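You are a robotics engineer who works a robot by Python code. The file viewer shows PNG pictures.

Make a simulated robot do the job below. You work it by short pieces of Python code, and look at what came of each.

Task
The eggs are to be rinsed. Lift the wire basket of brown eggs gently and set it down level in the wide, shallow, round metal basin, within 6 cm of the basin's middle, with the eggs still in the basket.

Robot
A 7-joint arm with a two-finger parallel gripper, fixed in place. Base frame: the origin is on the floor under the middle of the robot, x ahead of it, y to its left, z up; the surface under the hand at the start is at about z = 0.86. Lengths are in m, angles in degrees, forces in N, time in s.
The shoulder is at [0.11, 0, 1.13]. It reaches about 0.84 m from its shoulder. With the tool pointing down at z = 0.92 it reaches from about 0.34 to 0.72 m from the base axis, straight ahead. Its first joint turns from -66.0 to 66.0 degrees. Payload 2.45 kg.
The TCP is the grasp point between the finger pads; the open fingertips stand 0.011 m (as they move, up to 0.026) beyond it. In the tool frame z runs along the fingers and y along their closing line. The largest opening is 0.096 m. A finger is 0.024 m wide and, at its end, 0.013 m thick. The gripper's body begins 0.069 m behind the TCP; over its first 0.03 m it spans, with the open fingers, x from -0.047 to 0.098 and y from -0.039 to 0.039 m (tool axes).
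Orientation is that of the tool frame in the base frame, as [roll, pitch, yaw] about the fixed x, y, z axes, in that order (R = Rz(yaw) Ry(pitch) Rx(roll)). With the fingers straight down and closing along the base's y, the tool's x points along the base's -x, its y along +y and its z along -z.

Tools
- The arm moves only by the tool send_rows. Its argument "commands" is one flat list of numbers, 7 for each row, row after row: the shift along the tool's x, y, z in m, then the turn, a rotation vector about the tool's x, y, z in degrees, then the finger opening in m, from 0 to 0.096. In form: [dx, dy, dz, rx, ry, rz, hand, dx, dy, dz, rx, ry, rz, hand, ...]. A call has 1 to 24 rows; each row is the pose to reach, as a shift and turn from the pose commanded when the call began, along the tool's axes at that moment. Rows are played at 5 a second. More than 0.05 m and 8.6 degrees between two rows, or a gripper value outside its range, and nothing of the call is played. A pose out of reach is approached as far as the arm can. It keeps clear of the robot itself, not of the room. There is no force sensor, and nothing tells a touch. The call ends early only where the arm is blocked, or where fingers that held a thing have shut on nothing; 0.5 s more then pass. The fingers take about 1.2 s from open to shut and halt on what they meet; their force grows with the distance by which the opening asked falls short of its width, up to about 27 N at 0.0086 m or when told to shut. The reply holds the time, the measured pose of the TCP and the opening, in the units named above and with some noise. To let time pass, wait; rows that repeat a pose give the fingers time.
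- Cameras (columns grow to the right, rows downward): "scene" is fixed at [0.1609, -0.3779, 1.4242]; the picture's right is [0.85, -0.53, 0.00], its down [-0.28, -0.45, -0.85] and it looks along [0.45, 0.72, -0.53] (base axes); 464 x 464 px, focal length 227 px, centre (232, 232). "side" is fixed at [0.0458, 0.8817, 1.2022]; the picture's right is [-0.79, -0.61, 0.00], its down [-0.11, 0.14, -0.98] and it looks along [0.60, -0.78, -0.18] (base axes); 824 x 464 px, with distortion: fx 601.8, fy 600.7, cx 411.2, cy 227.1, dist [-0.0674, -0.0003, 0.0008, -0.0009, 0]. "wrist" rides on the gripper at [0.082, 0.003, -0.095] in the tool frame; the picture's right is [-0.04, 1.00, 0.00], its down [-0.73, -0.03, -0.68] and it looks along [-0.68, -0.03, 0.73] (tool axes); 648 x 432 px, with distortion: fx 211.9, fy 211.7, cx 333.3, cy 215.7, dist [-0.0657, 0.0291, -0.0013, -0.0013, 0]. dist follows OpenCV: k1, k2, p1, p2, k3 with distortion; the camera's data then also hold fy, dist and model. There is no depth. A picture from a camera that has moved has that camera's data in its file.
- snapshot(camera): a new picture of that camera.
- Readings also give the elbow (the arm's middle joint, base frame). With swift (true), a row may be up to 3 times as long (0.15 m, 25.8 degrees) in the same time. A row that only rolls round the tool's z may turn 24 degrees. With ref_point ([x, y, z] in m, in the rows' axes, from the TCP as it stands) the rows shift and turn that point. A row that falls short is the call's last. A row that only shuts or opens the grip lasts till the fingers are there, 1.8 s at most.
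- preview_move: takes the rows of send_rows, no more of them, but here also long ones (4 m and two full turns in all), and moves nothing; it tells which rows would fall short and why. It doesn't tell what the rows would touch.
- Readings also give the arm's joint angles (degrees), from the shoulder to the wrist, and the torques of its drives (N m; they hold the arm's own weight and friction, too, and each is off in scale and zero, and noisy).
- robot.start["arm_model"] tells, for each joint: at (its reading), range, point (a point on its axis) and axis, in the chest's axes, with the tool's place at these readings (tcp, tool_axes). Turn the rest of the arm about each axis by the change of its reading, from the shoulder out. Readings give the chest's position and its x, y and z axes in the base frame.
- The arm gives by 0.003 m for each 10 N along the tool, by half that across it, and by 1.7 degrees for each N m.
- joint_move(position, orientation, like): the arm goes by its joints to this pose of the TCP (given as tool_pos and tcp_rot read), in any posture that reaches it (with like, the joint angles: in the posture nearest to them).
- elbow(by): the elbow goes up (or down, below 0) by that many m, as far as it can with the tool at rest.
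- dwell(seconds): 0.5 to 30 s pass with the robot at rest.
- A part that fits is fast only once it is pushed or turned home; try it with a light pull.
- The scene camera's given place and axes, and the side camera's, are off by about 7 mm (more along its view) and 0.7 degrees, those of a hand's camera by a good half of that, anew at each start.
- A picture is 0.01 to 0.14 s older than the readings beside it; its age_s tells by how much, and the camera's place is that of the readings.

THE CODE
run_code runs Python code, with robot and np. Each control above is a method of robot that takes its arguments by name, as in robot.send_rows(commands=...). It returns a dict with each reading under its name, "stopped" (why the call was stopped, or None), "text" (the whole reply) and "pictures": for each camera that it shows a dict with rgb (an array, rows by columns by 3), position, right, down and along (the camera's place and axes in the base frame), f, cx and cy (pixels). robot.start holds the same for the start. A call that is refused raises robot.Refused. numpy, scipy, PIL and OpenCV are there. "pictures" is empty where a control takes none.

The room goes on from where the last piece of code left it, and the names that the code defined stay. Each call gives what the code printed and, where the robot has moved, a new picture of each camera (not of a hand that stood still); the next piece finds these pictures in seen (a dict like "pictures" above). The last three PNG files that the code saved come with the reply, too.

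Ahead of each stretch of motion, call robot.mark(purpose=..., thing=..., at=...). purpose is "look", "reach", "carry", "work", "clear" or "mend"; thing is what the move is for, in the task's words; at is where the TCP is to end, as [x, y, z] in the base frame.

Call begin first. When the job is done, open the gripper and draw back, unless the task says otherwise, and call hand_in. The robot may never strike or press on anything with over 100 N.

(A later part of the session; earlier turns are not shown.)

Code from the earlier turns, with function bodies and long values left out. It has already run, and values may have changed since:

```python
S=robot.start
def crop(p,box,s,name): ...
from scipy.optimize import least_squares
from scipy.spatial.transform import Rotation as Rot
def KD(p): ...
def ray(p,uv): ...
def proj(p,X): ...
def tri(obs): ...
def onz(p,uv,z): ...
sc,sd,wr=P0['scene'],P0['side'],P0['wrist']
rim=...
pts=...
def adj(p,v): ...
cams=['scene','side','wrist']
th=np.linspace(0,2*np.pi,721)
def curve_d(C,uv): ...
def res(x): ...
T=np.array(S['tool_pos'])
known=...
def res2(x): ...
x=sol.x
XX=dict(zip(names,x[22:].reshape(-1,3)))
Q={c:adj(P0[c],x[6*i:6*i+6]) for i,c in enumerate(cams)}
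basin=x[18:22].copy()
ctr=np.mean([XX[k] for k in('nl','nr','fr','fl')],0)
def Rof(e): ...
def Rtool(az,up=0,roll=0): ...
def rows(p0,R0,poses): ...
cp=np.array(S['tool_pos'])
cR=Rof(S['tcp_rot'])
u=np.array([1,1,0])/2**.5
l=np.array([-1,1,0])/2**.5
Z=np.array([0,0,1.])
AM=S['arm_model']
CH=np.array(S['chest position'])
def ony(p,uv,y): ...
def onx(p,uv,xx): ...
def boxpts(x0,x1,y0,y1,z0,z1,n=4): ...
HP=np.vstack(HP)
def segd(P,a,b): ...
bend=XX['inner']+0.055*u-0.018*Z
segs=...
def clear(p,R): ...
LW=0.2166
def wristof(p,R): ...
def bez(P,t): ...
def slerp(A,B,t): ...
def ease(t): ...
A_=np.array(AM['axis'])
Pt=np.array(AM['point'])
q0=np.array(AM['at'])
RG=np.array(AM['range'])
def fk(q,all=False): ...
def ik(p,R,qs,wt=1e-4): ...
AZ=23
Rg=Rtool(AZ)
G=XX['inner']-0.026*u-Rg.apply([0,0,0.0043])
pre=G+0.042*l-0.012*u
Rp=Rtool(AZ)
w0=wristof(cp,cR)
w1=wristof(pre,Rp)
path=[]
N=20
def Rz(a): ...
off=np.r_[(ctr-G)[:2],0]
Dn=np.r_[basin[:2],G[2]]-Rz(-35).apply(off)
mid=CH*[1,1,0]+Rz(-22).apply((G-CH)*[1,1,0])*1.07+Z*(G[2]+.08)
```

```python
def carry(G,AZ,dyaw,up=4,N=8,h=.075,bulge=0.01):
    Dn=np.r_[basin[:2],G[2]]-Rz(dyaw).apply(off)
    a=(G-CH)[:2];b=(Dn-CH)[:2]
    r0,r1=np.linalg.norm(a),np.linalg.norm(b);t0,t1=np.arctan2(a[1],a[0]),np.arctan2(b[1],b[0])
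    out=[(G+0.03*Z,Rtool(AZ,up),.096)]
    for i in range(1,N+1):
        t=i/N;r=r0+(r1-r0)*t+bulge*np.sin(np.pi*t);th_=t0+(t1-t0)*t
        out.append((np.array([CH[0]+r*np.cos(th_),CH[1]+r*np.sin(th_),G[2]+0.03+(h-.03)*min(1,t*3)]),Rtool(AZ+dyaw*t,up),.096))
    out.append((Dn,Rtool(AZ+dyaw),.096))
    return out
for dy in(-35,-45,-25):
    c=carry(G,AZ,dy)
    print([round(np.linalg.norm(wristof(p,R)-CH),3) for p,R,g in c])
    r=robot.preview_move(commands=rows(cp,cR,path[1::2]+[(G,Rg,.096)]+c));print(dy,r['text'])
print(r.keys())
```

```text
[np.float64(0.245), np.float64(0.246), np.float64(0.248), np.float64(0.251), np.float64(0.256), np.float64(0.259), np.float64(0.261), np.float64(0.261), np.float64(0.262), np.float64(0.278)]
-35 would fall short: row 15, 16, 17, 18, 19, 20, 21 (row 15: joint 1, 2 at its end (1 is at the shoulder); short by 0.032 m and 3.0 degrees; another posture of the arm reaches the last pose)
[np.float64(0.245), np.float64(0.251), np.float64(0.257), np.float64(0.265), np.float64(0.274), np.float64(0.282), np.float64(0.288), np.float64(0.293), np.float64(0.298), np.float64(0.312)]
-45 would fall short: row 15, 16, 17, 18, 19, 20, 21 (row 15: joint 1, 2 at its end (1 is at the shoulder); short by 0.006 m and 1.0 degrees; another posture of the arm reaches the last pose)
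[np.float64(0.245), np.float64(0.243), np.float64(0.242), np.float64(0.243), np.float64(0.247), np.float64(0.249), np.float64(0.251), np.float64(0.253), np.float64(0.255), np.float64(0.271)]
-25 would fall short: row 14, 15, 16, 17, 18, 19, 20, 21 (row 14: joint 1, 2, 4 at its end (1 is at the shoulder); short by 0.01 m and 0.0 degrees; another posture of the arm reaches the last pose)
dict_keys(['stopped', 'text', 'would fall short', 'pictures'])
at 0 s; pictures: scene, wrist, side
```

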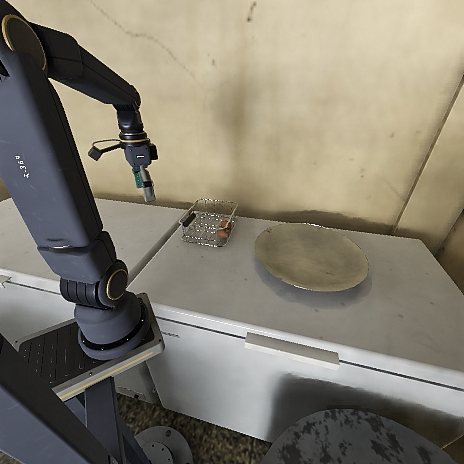

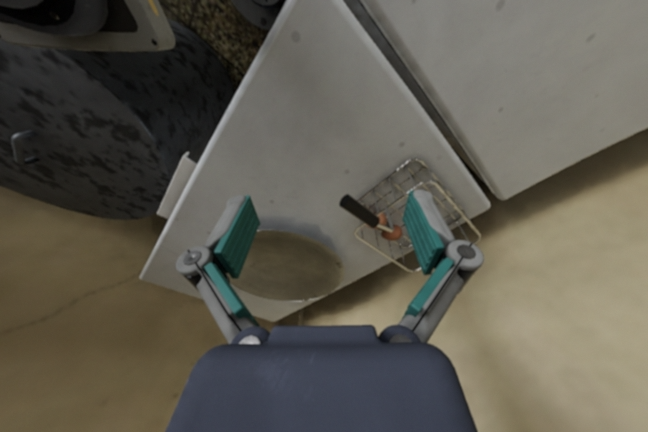

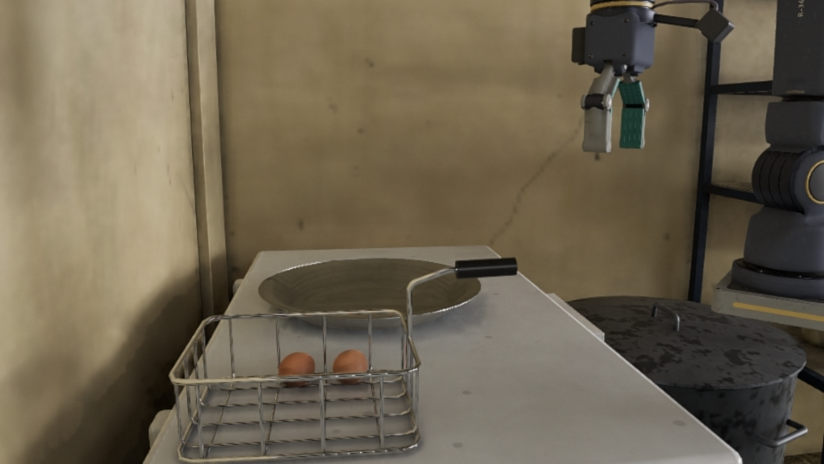

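```python
qpre,e1,e2=ik(pre,Rp,np.array([-55,50,15,138,40,-100,90.]));print(qpre,e1,e2)
def jpath(qa,qb,N,lead=None,bump=None):
    out=[]
    for i in range(1,N+1):
        s=i/N;t=0.35*s+0.65*ease(s)
        q=qa+(qb-qa)*t+(0 if bump is None else np.array(bump)*4*t*(1-t))
        p,R=fk(q);out.append((p,R,.096))
    return out
pj=jpath(q0,qpre,20)
for i,(p,R,g) in enumerate(pj):
    w=wristof(p,R)
    print(i,p,'lat %.3f along %.3f'%((p-G)@l,(p-G)@u),'w %.3f'%np.linalg.norm(w-CH),'waz %.0f'%np.degrees(np.arctan2(w[1],w[0]-CH[0])),'clr %.3f'%clear(p,R))
for dy in(-35,-45):
    c=carry(G,AZ,dy)
    r=robot.preview_move(commands=rows(cp,cR,pj[1::2]+[(G,Rg,.096)]+c));print(dy,r['text'])
q=q0.copy()
for p,R,g in path[1::2]:
    q,_,_=ik(p,R,q);print(np.round(q))
```

```text
[ -59.8228   49.9597   18.1541  141.4319   49.7106 -106.8846   88.498 ] 3.821098772039896e-07 0.000488458609426874
0 [0.2625 0.2673 1.1705] lat 0.076 along -0.115 w 0.394 waz 59 clr 0.153
1 [0.2645 0.2862 1.1579] lat 0.088 along -0.100 w 0.390 waz 60 clr 0.136
2 [0.2667 0.3089 1.143 ] lat 0.102 along -0.083 w 0.385 waz 60 clr 0.119
3 [0.2692 0.3338 1.1268] lat 0.118 along -0.063 w 0.380 waz 61 clr 0.105
4 [0.2723 0.3594 1.1099] lat 0.134 along -0.043 w 0.373 waz 61 clr 0.099
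5 [0.2767 0.384  1.093 ] lat 0.148 along -0.022 w 0.365 waz 62 clr 0.105
6 [0.2828 0.4056 1.0765] lat 0.159 along -0.003 w 0.357 waz 63 clr 0.109
7 [0.2911 0.4228 1.0606] lat 0.166 along 0.015 w 0.349 waz 64 clr 0.101
8 [0.3015 0.4341 1.0457] lat 0.166 along 0.031 w 0.340 waz 65 clr 0.095
9 [0.3134 0.4388 1.032 ] lat 0.161 along 0.042 w 0.331 waz 66 clr 0.088
10 [0.3261 0.4366 1.0202] lat 0.151 along 0.050 w 0.321 waz 67 clr 0.072
11 [0.3385 0.4283 1.0108] lat 0.136 along 0.053 w 0.312 waz 69 clr 0.058
12 [0.3493 0.4149 1.0046] lat 0.119 along 0.051 w 0.303 waz 70 clr 0.049
13 [0.3578 0.3983 1.0018] lat 0.101 along 0.045 w 0.294 waz 71 clr 0.047
14 [0.3634 0.3803 1.0025] lat 0.084 along 0.036 w 0.286 waz 73 clr 0.041
15 [0.366  0.3627 1.0059] lat 0.070 along 0.026 w 0.279 waz 74 clr 0.033
16 [0.3662 0.3467 1.0114] lat 0.059 along 0.015 w 0.272 waz 75 clr 0.031
17 [0.3645 0.3334 1.0177] lat 0.050 along 0.004 w 0.266 waz 76 clr 0.035
18 [0.3618 0.3232 1.0238] lat 0.045 along -0.005 w 0.262 waz 77 clr 0.040
19 [0.3592 0.3161 1.0287] lat 0.042 along -0.012 w 0.258 waz 78 clr 0.044
-35 every row is in reach
-45 every row is in reach
[-48.  -4.  12. 114.   0.  65.  63.]
[-49.  -2.  14. 119.  -2.  51.  72.]
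[-51.   1.  15. 124. -12.  34.  88.]
[-60.   5.   9. 130. -47.  19. 131.]
[-64.  11.   7. 130. -82.  20. 172.]
[-64.  14.   6. 126. -78.  22. 172.]
[-64.  15.   4. 125. -74.  23. 172.]
[-64.  14.   1. 126. -71.  21. 172.]
[-64.  13.  -3. 128. -67.  18. 172.]
[-64.  11.  -5. 130. -65.  16. 172.]
at 0 s; pictures: scene, wrist, side
```

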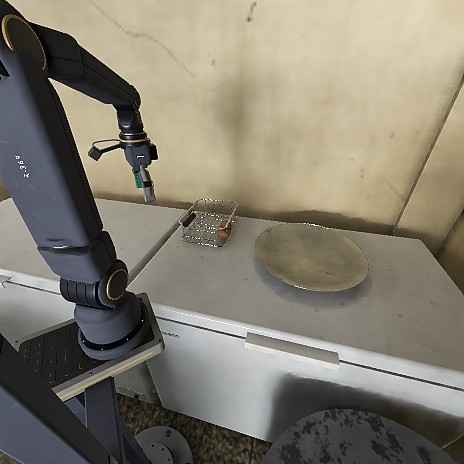

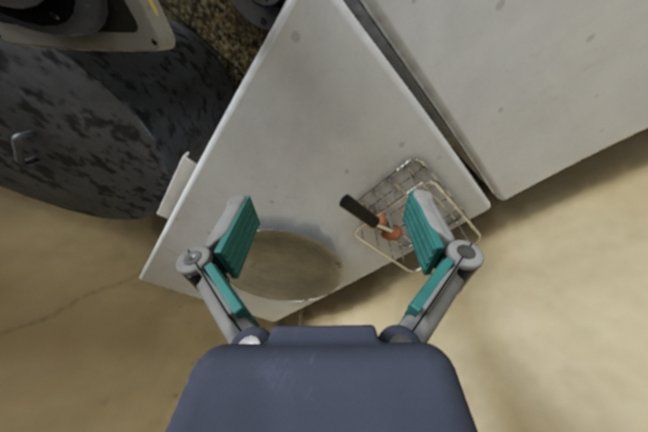

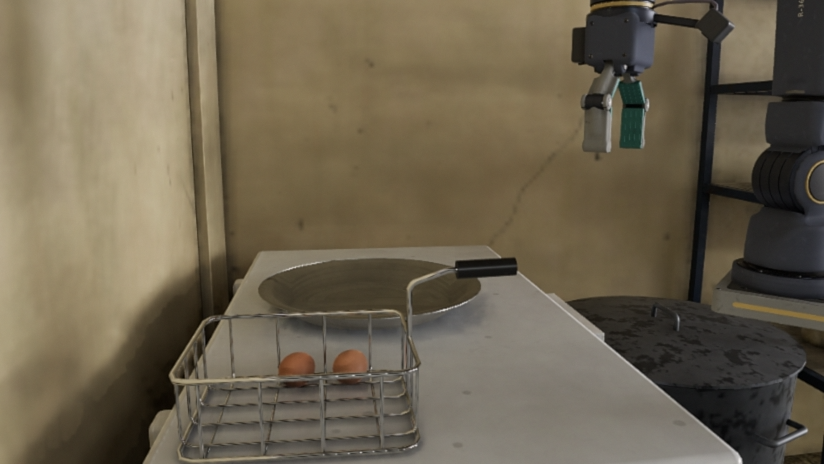

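```python
best=[]
for b2 in(-3,-6,-9):
  for b4 in(3,6,9):
    for b1 in (0,3):
      pj=jpath(q0,qpre,18,bump=[b1,b2,0,b4,0,0,0])
      P=np.array([cp]+[p for p,R,g in pj]);L=np.linalg.norm(np.diff(P,axis=0),axis=1).sum()
      print(b1,b2,b4,'L %.3f'%L,'clr %.3f'%min(clear(p,R) for p,R,g in pj),'zmin %.3f'%P[:,2].min(),'w %.3f'%min(np.linalg.norm(wristof(p,R)-CH) for p,R,g in pj))
```

```text
0 -3 3 L 0.382 clr 0.031 zmin 1.010 w 0.258
3 -3 3 L 0.365 clr 0.024 zmin 1.010 w 0.258
0 -3 6 L 0.366 clr 0.032 zmin 1.001 w 0.258
3 -3 6 L 0.349 clr 0.023 zmin 1.001 w 0.258
0 -3 9 L 0.357 clr 0.032 zmin 0.991 w 0.257
3 -3 9 L 0.340 clr 0.023 zmin 0.991 w 0.257
0 -6 3 L 0.375 clr 0.032 zmin 1.023 w 0.258
3 -6 3 L 0.358 clr 0.026 zmin 1.023 w 0.258
0 -6 6 L 0.354 clr 0.032 zmin 1.018 w 0.258
3 -6 6 L 0.337 clr 0.025 zmin 1.018 w 0.258
0 -6 9 L 0.340 clr 0.033 zmin 1.009 w 0.257
3 -6 9 L 0.322 clr 0.024 zmin 1.009 w 0.257
0 -9 3 L 0.373 clr 0.033 zmin 1.029 w 0.258
3 -9 3 L 0.357 clr 0.026 zmin 1.029 w 0.258
0 -9 6 L 0.348 clr 0.033 zmin 1.028 w 0.258
3 -9 6 L 0.331 clr 0.026 zmin 1.028 w 0.258
0 -9 9 L 0.328 clr 0.034 zmin 1.024 w 0.257
3 -9 9 L 0.310 clr 0.027 zmin 1.024 w 0.257
at 0 s; pictures: none, as the robot has not moved
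```

```python
pj=jpath(q0,qpre,19,bump=[0,-10,0,9,0,0,0])
c=carry(G,AZ,-40)
print(min(clear(p,R) for p,R,g in pj),max(np.degrees((a[1].inv()*b[1]).magnitude()) for a,b in zip(pj[:-1],pj[1:])))
r=robot.preview_move(commands=rows(cp,cR,pj+[(G,Rg,.096),c[0],c[3],c[6],c[9]]));print(r['text'])
cmd=[cp,cR]
def go(poses):
    global last
    r=robot.send_rows(commands=rows(cmd[0],cmd[1],poses))
    cmd[0],cmd[1]=np.array(poses[-1][0]),poses[-1][1]
    print(r['stopped']);print(r['text']);print('asked',cmd[0],cmd[1].as_euler('xyz',degrees=True));last=r
    return r
if 'every row' in r['text']:
    robot.mark(purpose='reach',thing='wire basket of brown eggs',at=[float(v) for v in G])
    go(pj)
```

```text
0.034573385926965405 8.34333365808248
every row is in reach
None
clock: 4.3
tool_pos: [0.3601, 0.3149, 1.028]
tcp_rot: [90.1, 0.0, 113.1]
grip_width: 0.0961
joint angles: [-56.3, 50.7, 21.5, 142.0, 48.2, -109.2, 86.7]
joint torques: [-0.75, -9.75, 0.63, -0.35, -0.15, -1.36, -0.05]
elbow: [0.2495, 0.2269, 1.3149]
joints allow a turn about the tool's z of: [90.0, -260.0]
chest position: [0.1097, -0.0004, 1.1309]
chest axes: [[1.0, 0.0, 0.0], [0.0, 1.0, 0.0], [0.0, 0.0, 1.0]]
asked [0.3592 0.3161 1.0287] [ 90.0002  -0.     113.0004]
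at 4 s; pictures: scene, wrist, side
```

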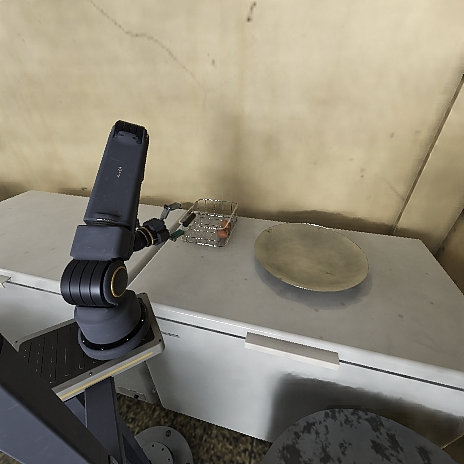

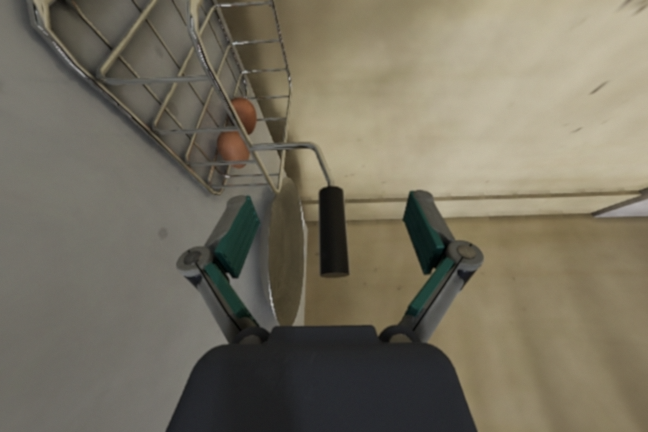

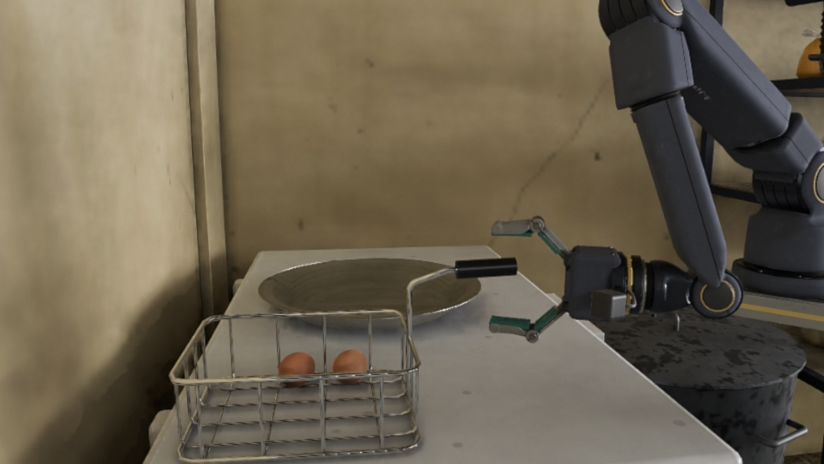

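```python
P1=dict(seen);w1c=P1['wrist'];tq_empty=last['joint torques'];q_empty=last['joint angles']
print({k:v for k,v in w1c.items() if k!='rgb'})
print(proj(w1c,[XX['free'],XX['inner'],XX['e1'],XX['e2'],XX['s2']]))
p=np.array(last['tool_pos']);R=Rof(last['tcp_rot'])
tips=[p+R.apply([a,s*.048,zz]) for s in(1,-1) for a,zz in((.012,.011),(-.012,.011),(-.012,-.033))]
print(proj(w1c,tips));print(proj(Q['side'],tips));print(proj(Q['scene'],tips))
print(fk(np.array(q_empty))[0])
crop(w1c,(200,130,460,300),4,'a.png')
crop(P1['side'],(440,200,640,350),5,'b.png')
crop(P1['scene'],(150,185,250,255),10,'c.png')
```

```text
{'position': array([0.2398, 0.3531, 1.0322]), 'right': array([ 0.0165, -0.0361,  0.9992]), 'down': array([-0.3368, -0.9411, -0.0285]), 'along': array([ 0.9414, -0.3361, -0.0276]), 'f': 211.9, 'cx': 333.3, 'cy': 215.7, 'fy': 211.7, 'dist': array([-0.0657,  0.0291, -0.0013, -0.0013,  0.    ]), 'model': 'radial', 'age_s': 0.024}
[[337.0921 273.6678]
 [333.7508 187.1428]
 [234.7421 148.2771]
 [242.9934 114.7709]
 [164.2789 230.3708]]
[[411.542  178.523 ]
 [404.1505 208.9155]
 [424.4506 264.1095]
 [252.0339 183.8843]
 [262.4392 213.1955]
 [242.664  268.4379]]
[[490.6024 236.2372]
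 [493.2578 232.1878]
 [533.4895 234.0081]
 [488.5363 321.7363]
 [491.2059 314.9403]
 [530.3344 317.8987]]
[[175.6781 204.6426]
 [180.5579 206.4883]
 [170.6207 211.2998]
 [178.9535 228.2861]
 [183.5732 230.3509]
 [174.3987 235.7558]]
[0.3592 0.3138 1.0293]
at 4 s; pictures: a.png, b.png, c.png
```

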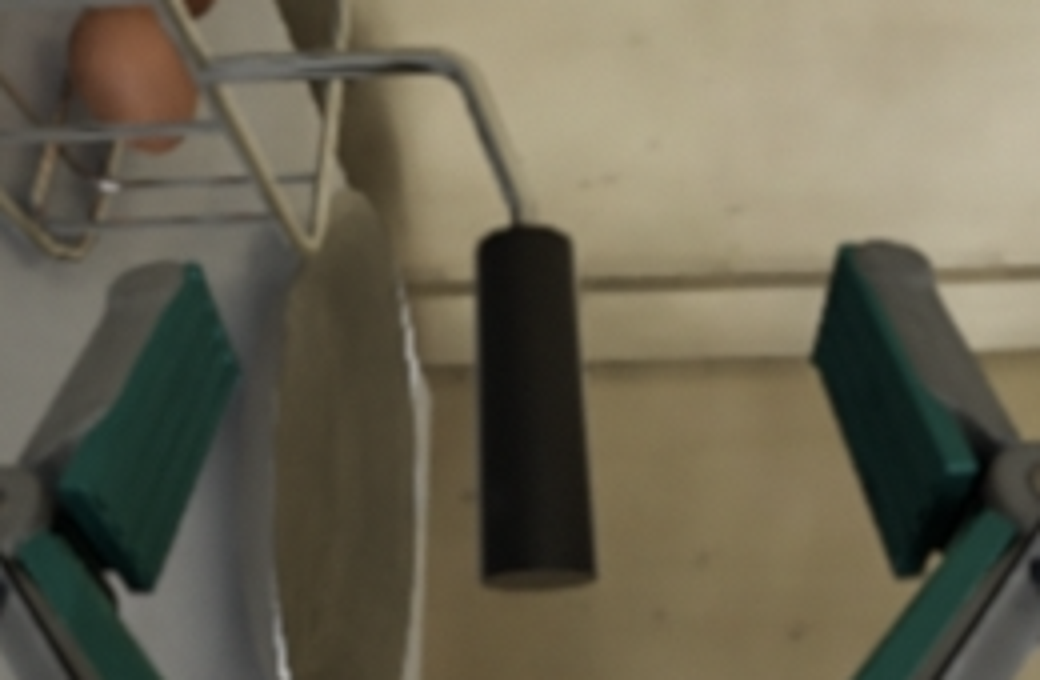

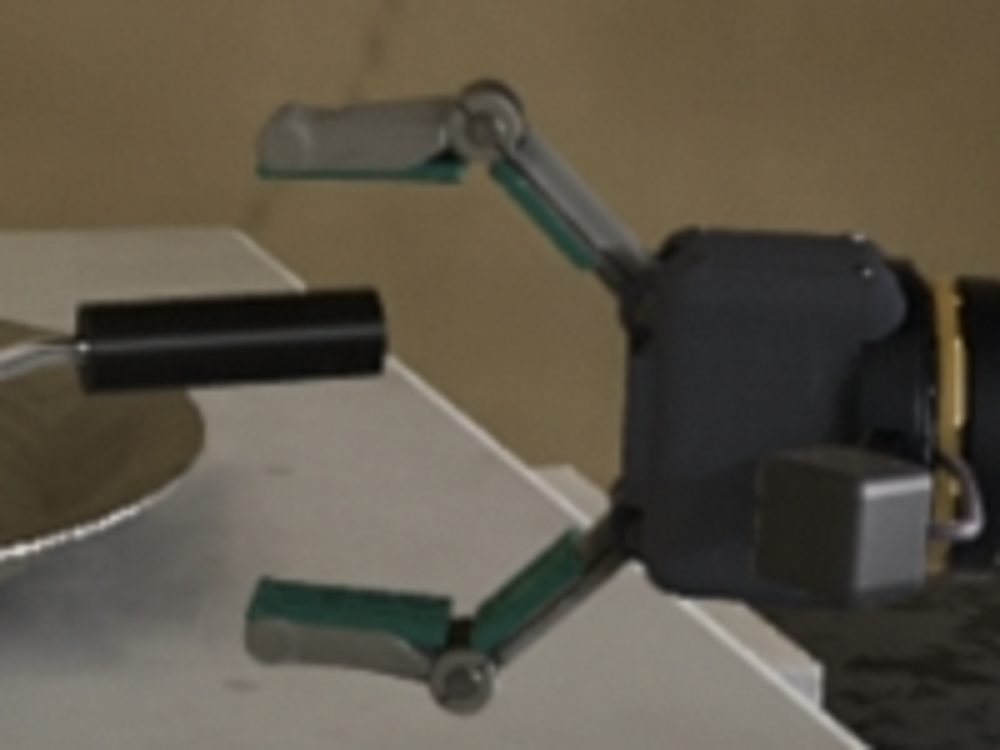

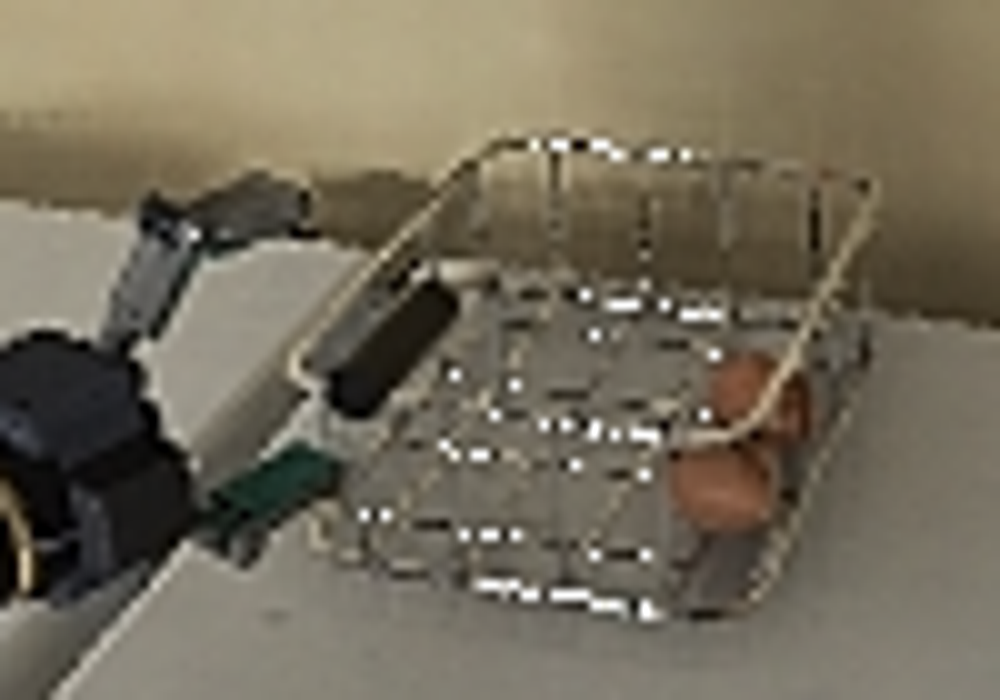

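```python
pose0=(np.array([0.2608,0.2545,1.1797]),Rof(S['tcp_rot']));pose1=(np.array([0.3596,0.3149,1.0286]),Rof(last['tcp_rot']))
Rr=Rof(last['tcp_rot']);pr=np.array(last['tool_pos'])
mount=dict(position=np.array([0.082,0.003,-0.0947]))
for k in('right','down','along'): mount[k]=(Rr.inv().apply(w1c[k])+pose0[1].inv().apply(wr[k]))/2
print(Rr.inv().apply(w1c['position']-pr),pose0[1].inv().apply(wr['position']-T),mount)
def wcam(pose,v):
    m=adj({**wr,**mount},v);p,R=pose
    m['position']=p+R.apply(m['position'])
    for k in('right','down','along'):m[k]=R.apply(m[k])
    return m
pts['free']['w1']=(334.7,274.7);pts['inner']['w1']=(331,190.3);pts['s2']['w1']=(163,234);pts['e1']['w1']=(233.3,149)
pts['bend']=dict(side=(409.7,286),w1=(313.5,145.5));pts['root']=dict(side=(409.7,339),w1=(251,147.3))
names=list(pts)
rim['w1']=[(200+a/4,130+b/4) for a,b in[(350,190),(380,230),(403,300),(418,400),(420,500),(412,650),(283,650),(275,520),(278,400),(288,300)]]
padobs=[('w1',(1,1,0),(410.5,191.5)),('w1',(-1,1,0),(403,219.5)),('w1',(-1,1,1),(424.2,273.7)),('w1',(1,1,1),(437,247.5)),
('w1',(1,-1,0),(249.5,196.2)),('w1',(-1,-1,0),(260.2,223)),('w1',(-1,-1,1),(238,277.5)),('w1',(1,-1,1),(221.2,252)),
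('side',(1,1,0),(491.8,235.6)),('side',(1,1,1),(532.2,236.6)),('side',(1,-1,0),(489.8,322.4)),('side',(-1,-1,0),(492.4,315.6)),('side',(-1,-1,1),(530.2,319.4)),
('scene',(1,-1,0),(179.7,229.3)),('scene',(-1,-1,0),(184.2,231.2)),('scene',(-1,1,0),(181.2,207.5))]
def cams3(x):
    return dict(scene=adj(sc,x[:6]),side=adj(sd,x[6:12]),wrist=wcam(pose0,x[12:18]),w1=wcam(pose1,x[12:18]))
def res3(x):
    r=[];Qq=cams3(x)
    for i,s in enumerate((1,1,.6)):
        r+=list(x[6*i:6*i+3]/(0.006*s))+list(x[6*i+3:6*i+6]/(0.6*s))
    cx,cy,cz,Rr_=x[18:22];hw,zt,zr,hy=x[22:26];X=x[26:].reshape(-1,3)
    r+=[(hw-.0115)/.001,(zt-.0105)/.001,(zr+.033)/.002,(hy-.048)/.0005]
    for n,Xi in zip(names,X):
        s=2 if n in('nl','nr','fr','fl','cb','cf','bend','root') else 0.7
        for c,uv in pts[n].items(): r+=list((proj(Qq[c],Xi)[0]-uv)/s)
        if n[0]=='s' or n[0]=='c': r.append((Xi[2]-X[2][2])/(0.001 if n[0]=='s' else 0.004))
    r.append((X[2][2]-0.86)/0.005)
    C=np.stack([cx+Rr_*np.cos(th),cy+Rr_*np.sin(th),cz+0*th],1)
    for c in rim:
        Cp=proj(Qq[c],C);r+=[curve_d(Cp,np.array(uv))/1.0 for uv in rim[c]]
    for c,Xk,uv in known:r+=list((proj(Qq[c],Xk)[0]-uv)/1.0)
    for c,(a,b,k),uv in padobs:
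        r+=list((proj(Qq[c],pose1[0]+pose1[1].apply([a*hw,b*hy,zr if k else zt]))[0]-uv)/1.0)
    return np.array(r)
x3=np.r_[x[:12],np.zeros(6),x[18:22],.0115,.0105,-.033,.048,x[22:],bend,bend-0.06*Z]
sol=least_squares(res3,x3,x_scale='jac');x3=sol.x
print(sol.cost,len(sol.fun),sol.fun[-32:]);print(x3[:18].reshape(3,6));print('basin',x3[18:22],'pad',x3[22:26])
XX=dict(zip(names,x3[26:].reshape(-1,3)))
for n in names:print(n,XX[n])
Q=cams3(x3);basin=x3[18:22].copy()
print('dia',28.5/211.9*((XX['free']-Q['w1']['position'])@Q['w1']['along']),17.3/601*((XX['free']-Q['side']['position'])@Q['side']['along']))
```

```text
[ 0.0823  0.004  -0.0957] [ 0.0821  0.0012 -0.0942] {'position': array([ 0.082 ,  0.003 , -0.0947]), 'right': array([-0.0393,  0.9992,  0.0003]), 'down': array([-0.7332, -0.0287, -0.6794]), 'along': array([-0.6789, -0.0268,  0.7338])}
30.435584976003547 217 [ 0.4406 -0.856   0.9351 -1.3457 -0.9988  0.5433 -1.0219 -0.4062 -0.8983
 -0.3526 -1.2774 -0.7052  0.9326  0.6384  0.7243  0.3336  0.5581 -0.6239
  0.4399  0.2423  0.3953 -0.5332  0.262  -0.112   0.3696 -1.0382 -0.1364
 -0.1979 -0.2858 -0.133  -0.3813 -0.772 ]
[[ 0.0024  0.0047 -0.0029 -0.7946  0.1031  0.7379]
 [ 0.0032  0.0005 -0.003  -0.2069 -0.1002 -0.3791]
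 [ 0.0049  0.0028  0.0032  0.0477 -0.1344  0.0798]]
basin [0.7702 0.0659 0.8976 0.2048] pad [ 0.0113  0.0097 -0.0328  0.0487]
free [0.3669 0.2685 1.0301]
inner [0.4177 0.3185 1.0284]
s1 [0.3636 0.3917 0.86  ]
s2 [0.4233 0.2792 0.8598]
s3 [0.5017 0.0921 0.8601]
s4 [ 0.611  -0.1237  0.86  ]
cb [ 1.299  -0.0935  0.8593]
cf [ 0.861  -0.519   0.8591]
nl [0.3903 0.4254 0.9546]
nr [0.5252 0.2905 0.9495]
fr [0.7004 0.4588 0.9486]
fl [0.5609 0.595  0.9505]
e1 [0.5533 0.3526 0.8851]
e2 [0.6014 0.4016 0.8855]
bend [0.456  0.3546 1.011 ]
root [0.4557 0.3556 0.9485]
dia 0.02001996975092773 0.020134216729349966
at 4 s; pictures: none, as the robot has not moved
```

```python
hu=XX['inner']-XX['free'];hu[2]=0;hu/=np.linalg.norm(hu)
G=XX['inner']-0.028*hu-Rg.apply([0,0,0.0035]);G[2]=1.0292
ctr=np.mean([XX[k] for k in('nl','nr','fr','fl')],0);off=np.r_[(ctr-G)[:2],0]
print(G,ctr,off)
a=cmd[0].copy()
seg=[(a+(G-a)*ease(i/6),Rg,g) for i,g in zip(range(1,7),(.096,.09,.08,.07,.06,.05))]
robot.mark(purpose='reach',thing='wire basket of brown eggs',at=[float(v) for v in G])
go(seg)
def curpose(): return np.array(last['tool_pos']),Rof(last['tcp_rot'])
wc=wcam((cmd[0],cmd[1]),x3[12:18]);print(proj(wc,[XX['free'],XX['inner']]))
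crop(seen['wrist'],(200,130,460,330),4,'a.png')
crop(seen['side'],(400,200,600,350),5,'b.png')
crop(seen['scene'],(150,185,250,255),10,'c.png')
```

```text
[0.3945 0.2975 1.0292] [0.5442 0.4424 0.9508] [0.1497 0.145  0.    ]
None
clock: 5.8
tool_pos: [0.3929, 0.2959, 1.0276]
tcp_rot: [90.0, 0.3, 113.3]
grip_width: 0.0496
joint angles: [-51.8, 49.8, 16.2, 143.3, 40.1, -107.0, 88.0]
joint torques: [-0.07, -9.75, 0.47, -0.37, -0.08, -1.39, 0.01]
elbow: [0.2677, 0.2099, 1.3169]
joints allow a turn about the tool's z of: [90.0, -260.0]
chest position: [0.1097, -0.0004, 1.1309]
chest axes: [[1.0, 0.0, 0.0], [0.0, 1.0, 0.0], [0.0, 0.0, 1.0]]
asked [0.3945 0.2975 1.0292] [ 90.   0. 113.]
[[332.1233 288.0463]
 [328.3198 176.456 ]]
at 6 s; pictures: scene, wrist, side, a.png, b.png, c.png
```

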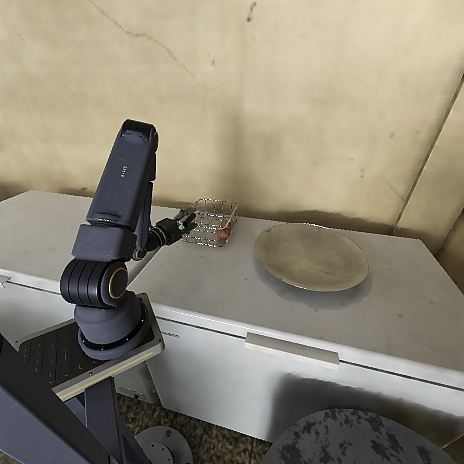

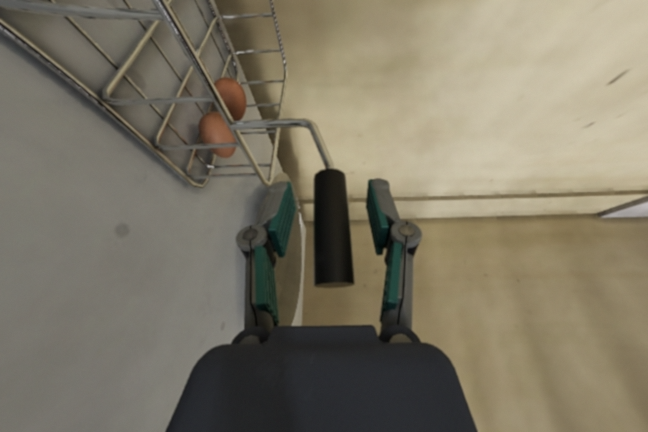

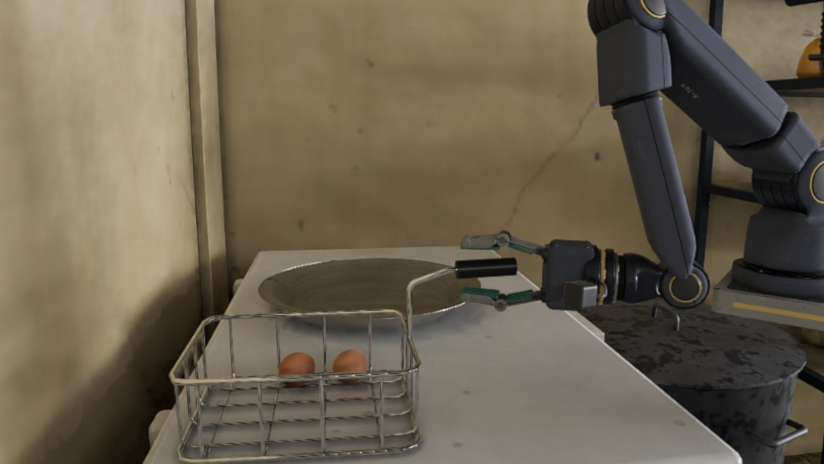

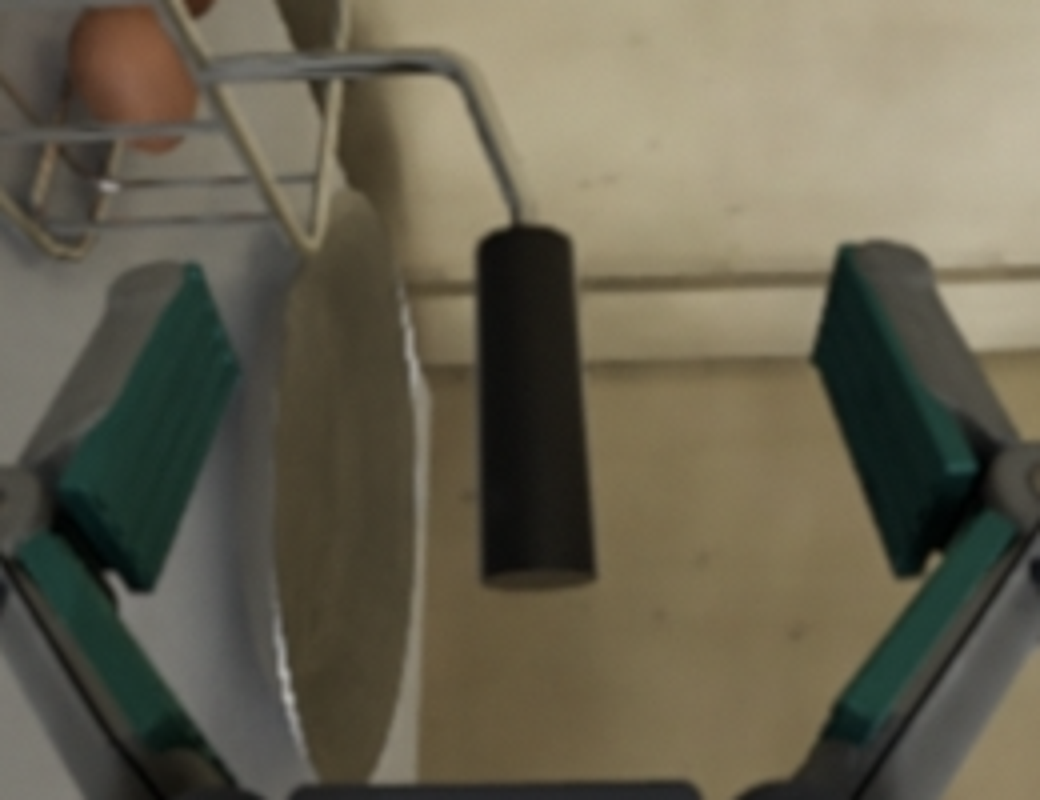

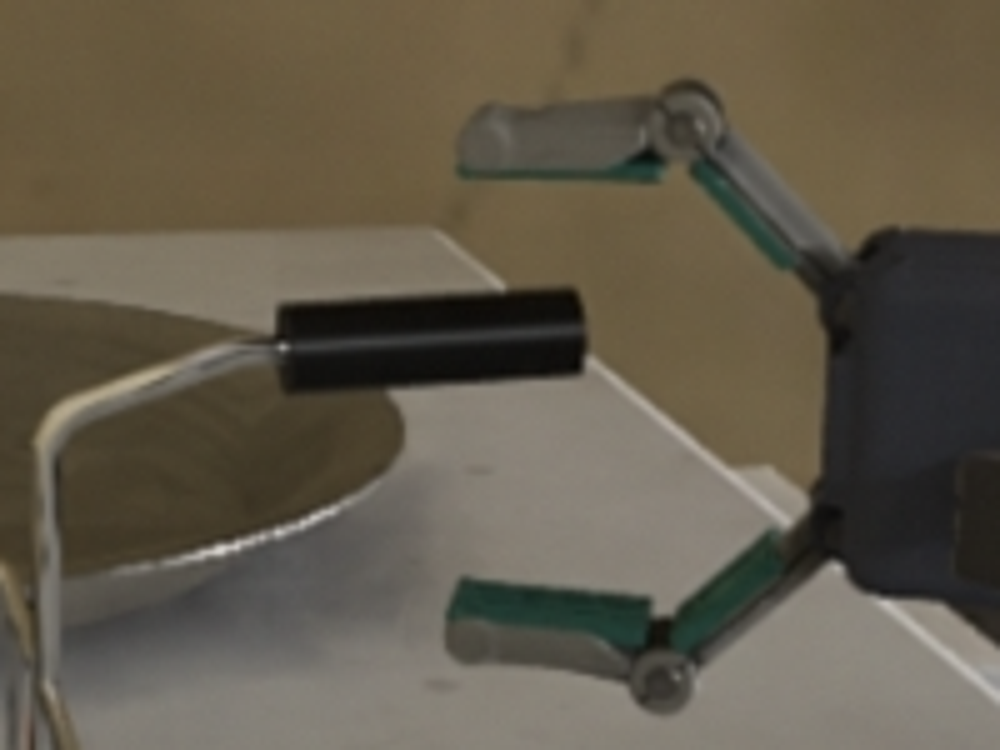

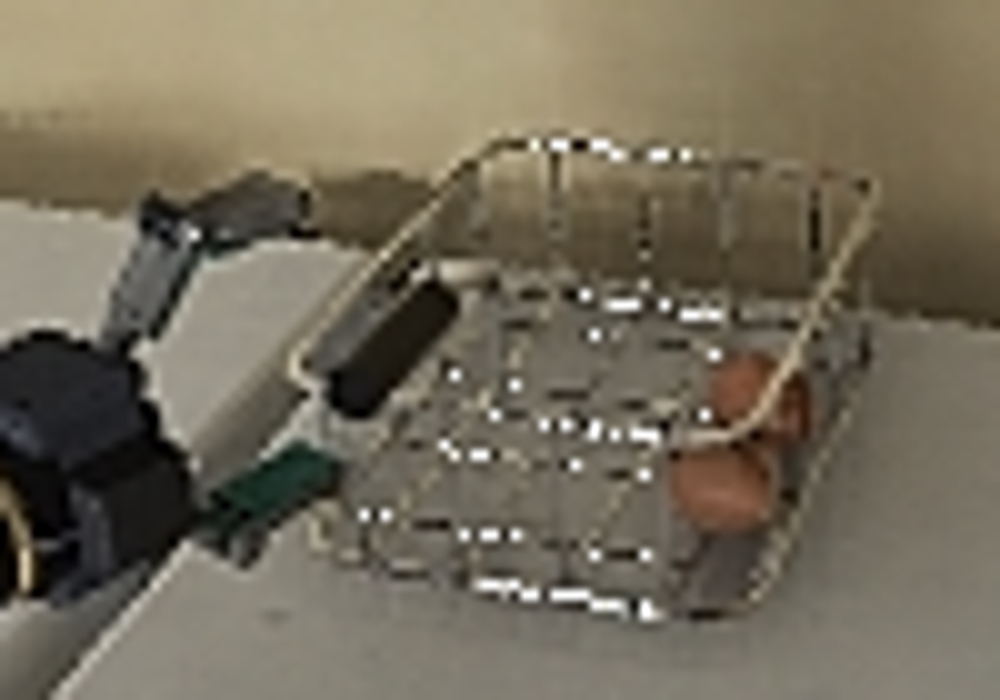

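```python
P2=dict(seen)
crop(P2['wrist'],(230,150,430,310),5,'a.png')
crop(P2['side'],(400,200,600,350),5,'b.png')
crop(P2['scene'],(150,185,250,255),10,'c.png')
print(fk(np.array(last['joint angles']))[0],P2['wrist']['position']-Rg.apply(mount['position']))
wt=wcam((np.zeros(3),Rot.identity()),x3[12:18])
img=P2['wrist']['rgb'].astype(float).mean(2)
for v in(178,185,190,230,250,270,280):
    row=img[v,305:362];bgL=row[2:6].mean();bgR=row[-5:].mean();
    dark=np.median(row[14:38])
    i=np.where(row[:28]>(bgL+row[14])/2)[0].max();L=305+i+(row[i]-(bgL+row[14])/2)/(row[i]-row[i+1])+.5
    j=np.where(row[34:]>(bgR+dark)/2)[0].min()+34;Rr_=305+j-(row[j]-(bgR+dark)/2)/(row[j]-row[j-1])+.5
    o,d1=ray(wt,(L,v+.5));o,d2=ray(wt,(Rr_,v+.5));d=(d1+d2)/2
    print(v,round(L,1),round(Rr_,1),o+d*0.020/np.linalg.norm(d1-d2))
print(Rg.inv().apply(XX['free']-G),Rg.inv().apply(XX['inner']-G))
```

```text
[0.3934 0.296  1.0285] [0.3931 0.2951 1.0283]
178 314.5 345.2 [0.0111 0.0004 0.0257]
185 314.3 345.8 [0.0095 0.0005 0.02  ]
190 314.3 346.2 [0.0083 0.0006 0.0164]
230 314.2 350.1 [ 0.0007  0.0015 -0.0108]
250 314.4 351.7 [-0.0038  0.0019 -0.0213]
270 314.7 353.3 [-0.0083  0.0022 -0.0309]
280 314.8 354.0 [-0.0105  0.0023 -0.0354]
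[-0.0158  0.0009 -0.0367] [ 0.0103 -0.0008  0.0296]
at 6 s; pictures: a.png, b.png, c.png
```

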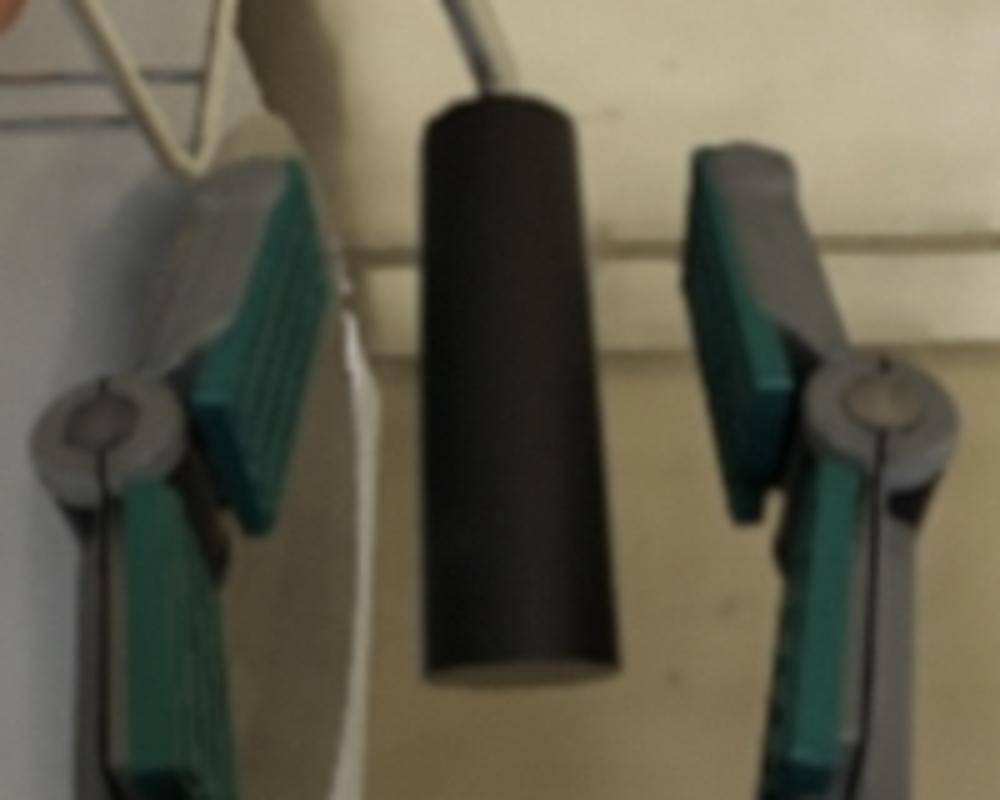

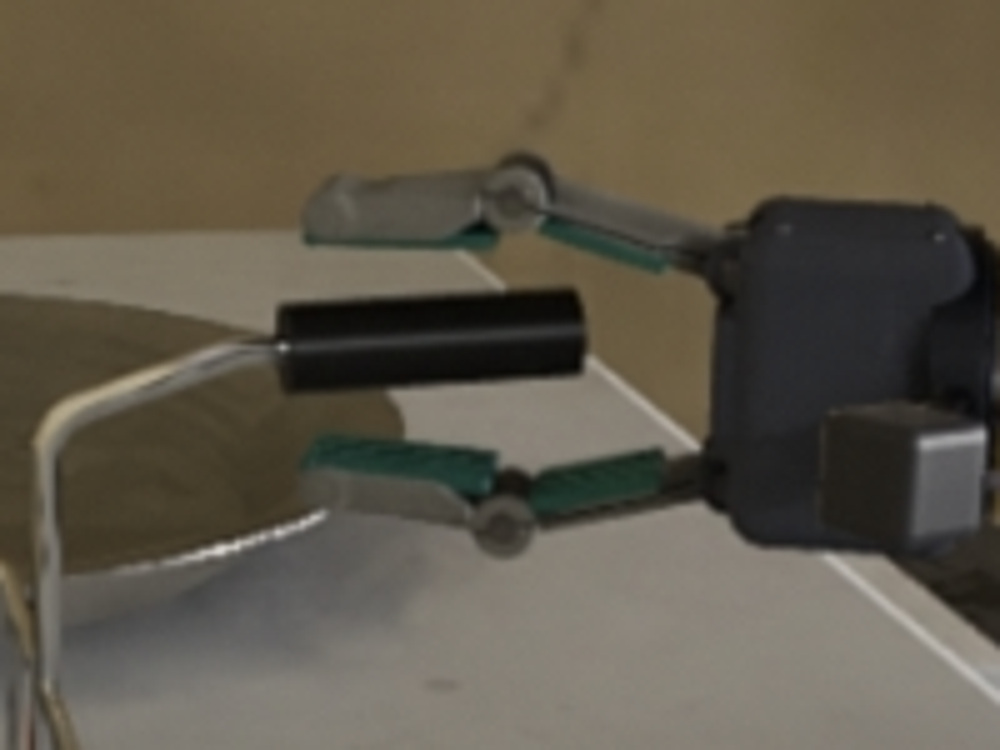

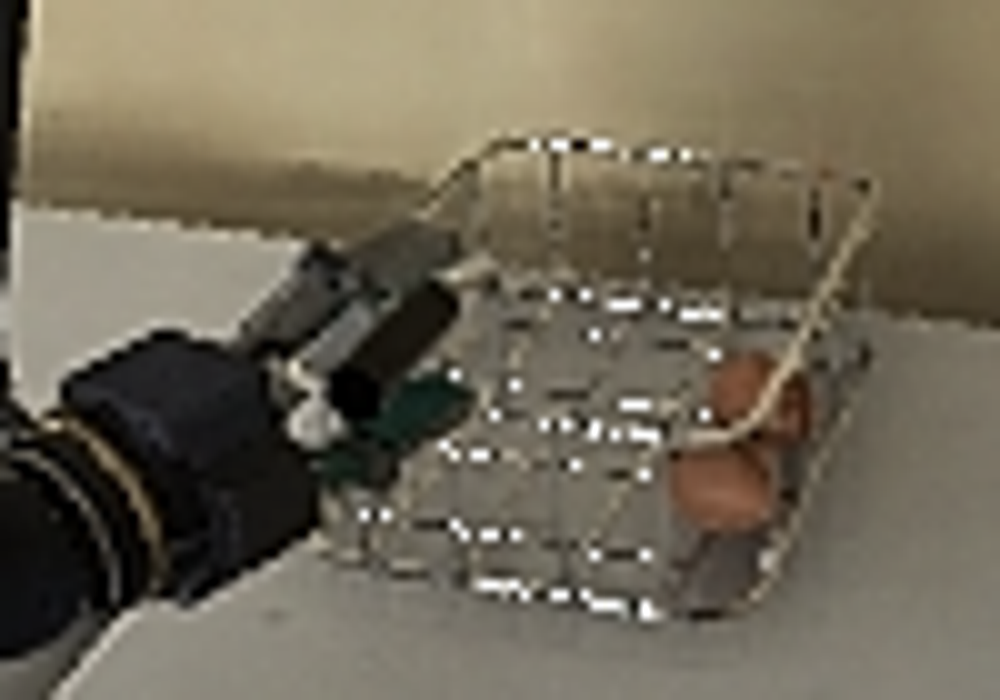

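```python
G2=G+Rg.apply([0.0012,0.0012,0.0015])
go([(G+(G2-G)*min(1,i/2),Rg,g) for i,g in zip(range(1,7),(.04,.03,.023,.017,.01,0.0))])
tq_grip=last['joint torques']
print(last['pictures'].keys())
def snap():
    return {c:robot.snapshot(camera=c)['pictures'][c] for c in cams}
P3=snap()
crop(P3['wrist'],(230,150,430,310),5,'a.png')
crop(P3['side'],(150,200,600,464),3,'b.png')
```

```text
None
clock: 7.8
tool_pos: [0.3956, 0.2977, 1.0279]
tcp_rot: [90.4, 0.3, 113.3]
grip_width: 0.0219
joint angles: [-51.7, 49.3, 16.3, 143.1, 40.0, -106.1, 87.4]
joint torques: [-0.13, -10.98, 0.5, -1.2, -0.14, -2.31, 0.12]
elbow: [0.2674, 0.2127, 1.3196]
joints allow a turn about the tool's z of: [90.0, -260.0]
chest position: [0.1097, -0.0004, 1.1309]
chest axes: [[1.0, 0.0, 0.0], [0.0, 1.0, 0.0], [0.0, 0.0, 1.0]]
asked [0.3954 0.2992 1.0304] [ 90.   0. 113.]
dict_keys([])
at 8 s; pictures: scene, wrist, side, a.png, b.png
```

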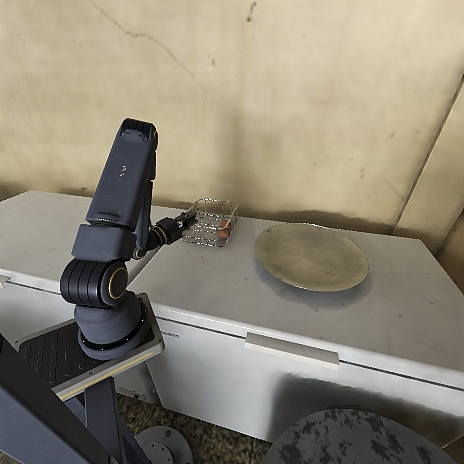

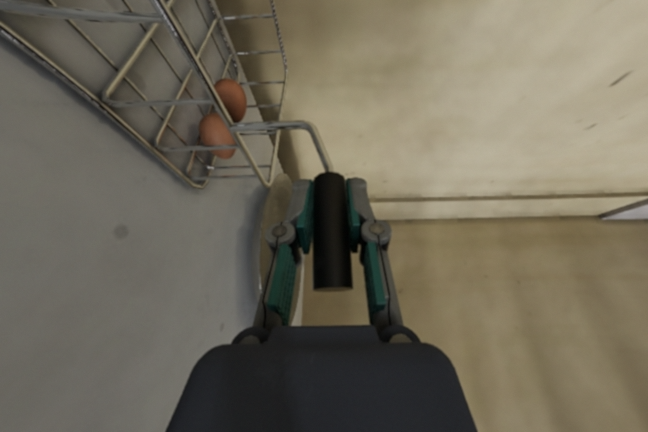

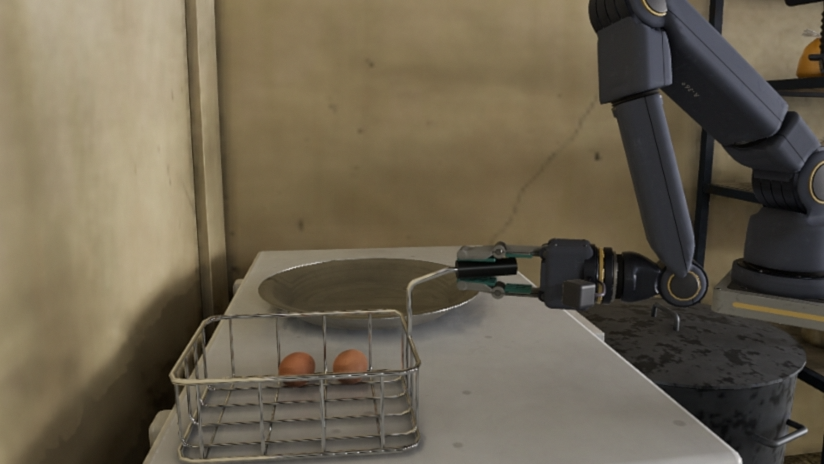

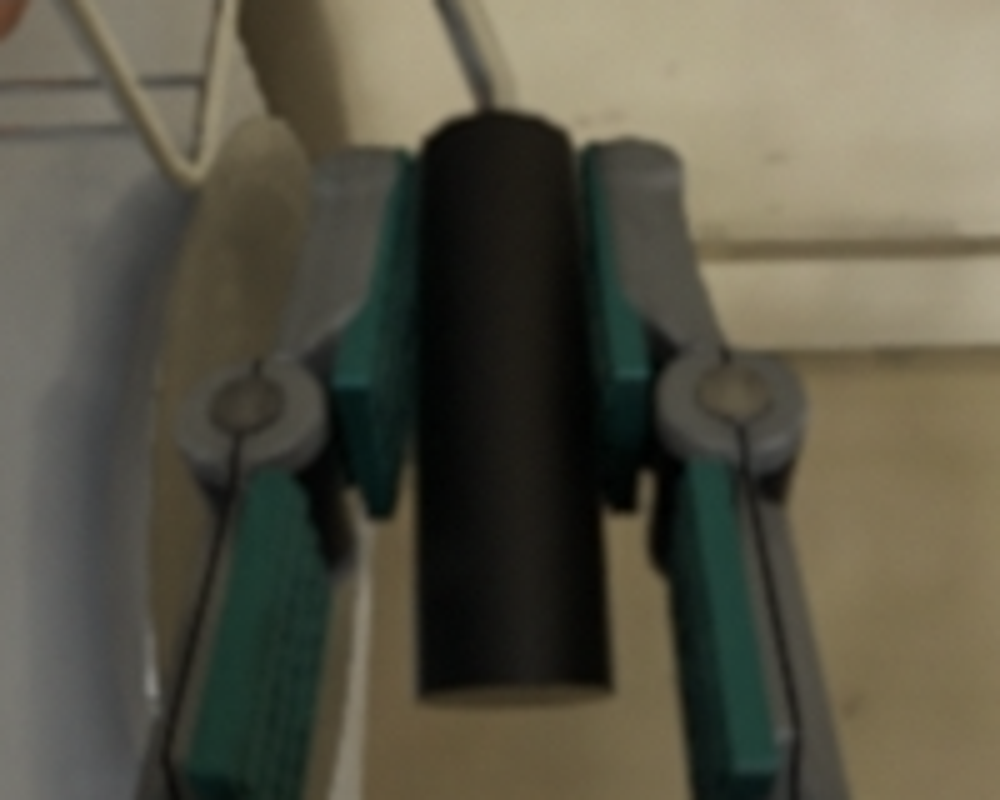

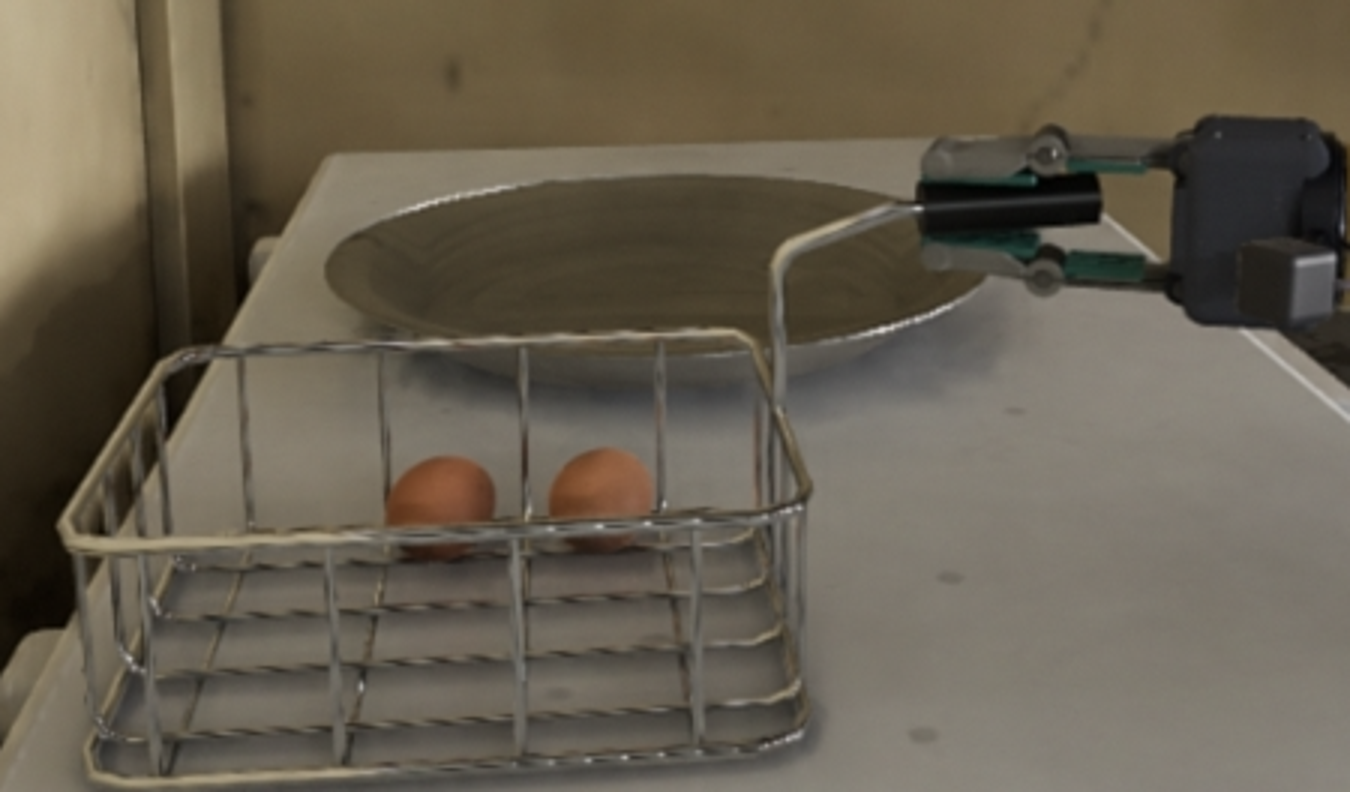

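```python
hl=np.cross(Z,hu)
def Rc(dyaw=0,up=0,roll=0): return Rz(dyaw)*Rot.from_rotvec(-hl*np.radians(up)+hu*np.radians(roll))*Rg
off=np.r_[(ctr-G2)[:2],0]
DY=-40
Dn=np.r_[basin[:2],G2[2]+0.005]-Rz(DY).apply(off)
robot.mark(purpose='carry',thing='wire basket of brown eggs',at=[float(v) for v in Dn])
go([(G2+0.03*Z*ease(i/8),Rc(0,0.8*min(1,i/3)),0.0) for i in range(1,9)])
P4=snap()
crop(P4['wrist'],(230,150,430,310),5,'a.png')
crop(P4['side'],(150,200,600,464),3,'b.png')
```

```text
None
clock: 10.6
tool_pos: [0.3953, 0.2981, 1.0588]
tcp_rot: [89.2, -0.5, 113.2]
grip_width: 0.0219
joint angles: [-50.9, 42.7, 17.8, 144.9, 41.0, -103.2, 85.4]
joint torques: [-0.09, -12.56, 0.38, -2.41, -0.29, -3.36, 0.22]
elbow: [0.2556, 0.1875, 1.3512]
joints allow a turn about the tool's z of: [100.0, -260.0]
chest position: [0.1098, -0.0003, 1.1309]
chest axes: [[1.0, 0.0, -0.0001], [0.0, 1.0, -0.0001], [0.0001, 0.0001, 1.0]]
asked [0.3954 0.2992 1.0604] [ 89.2556  -0.2932 113.0019]
at 11 s; pictures: scene, wrist, side, a.png, b.png
```

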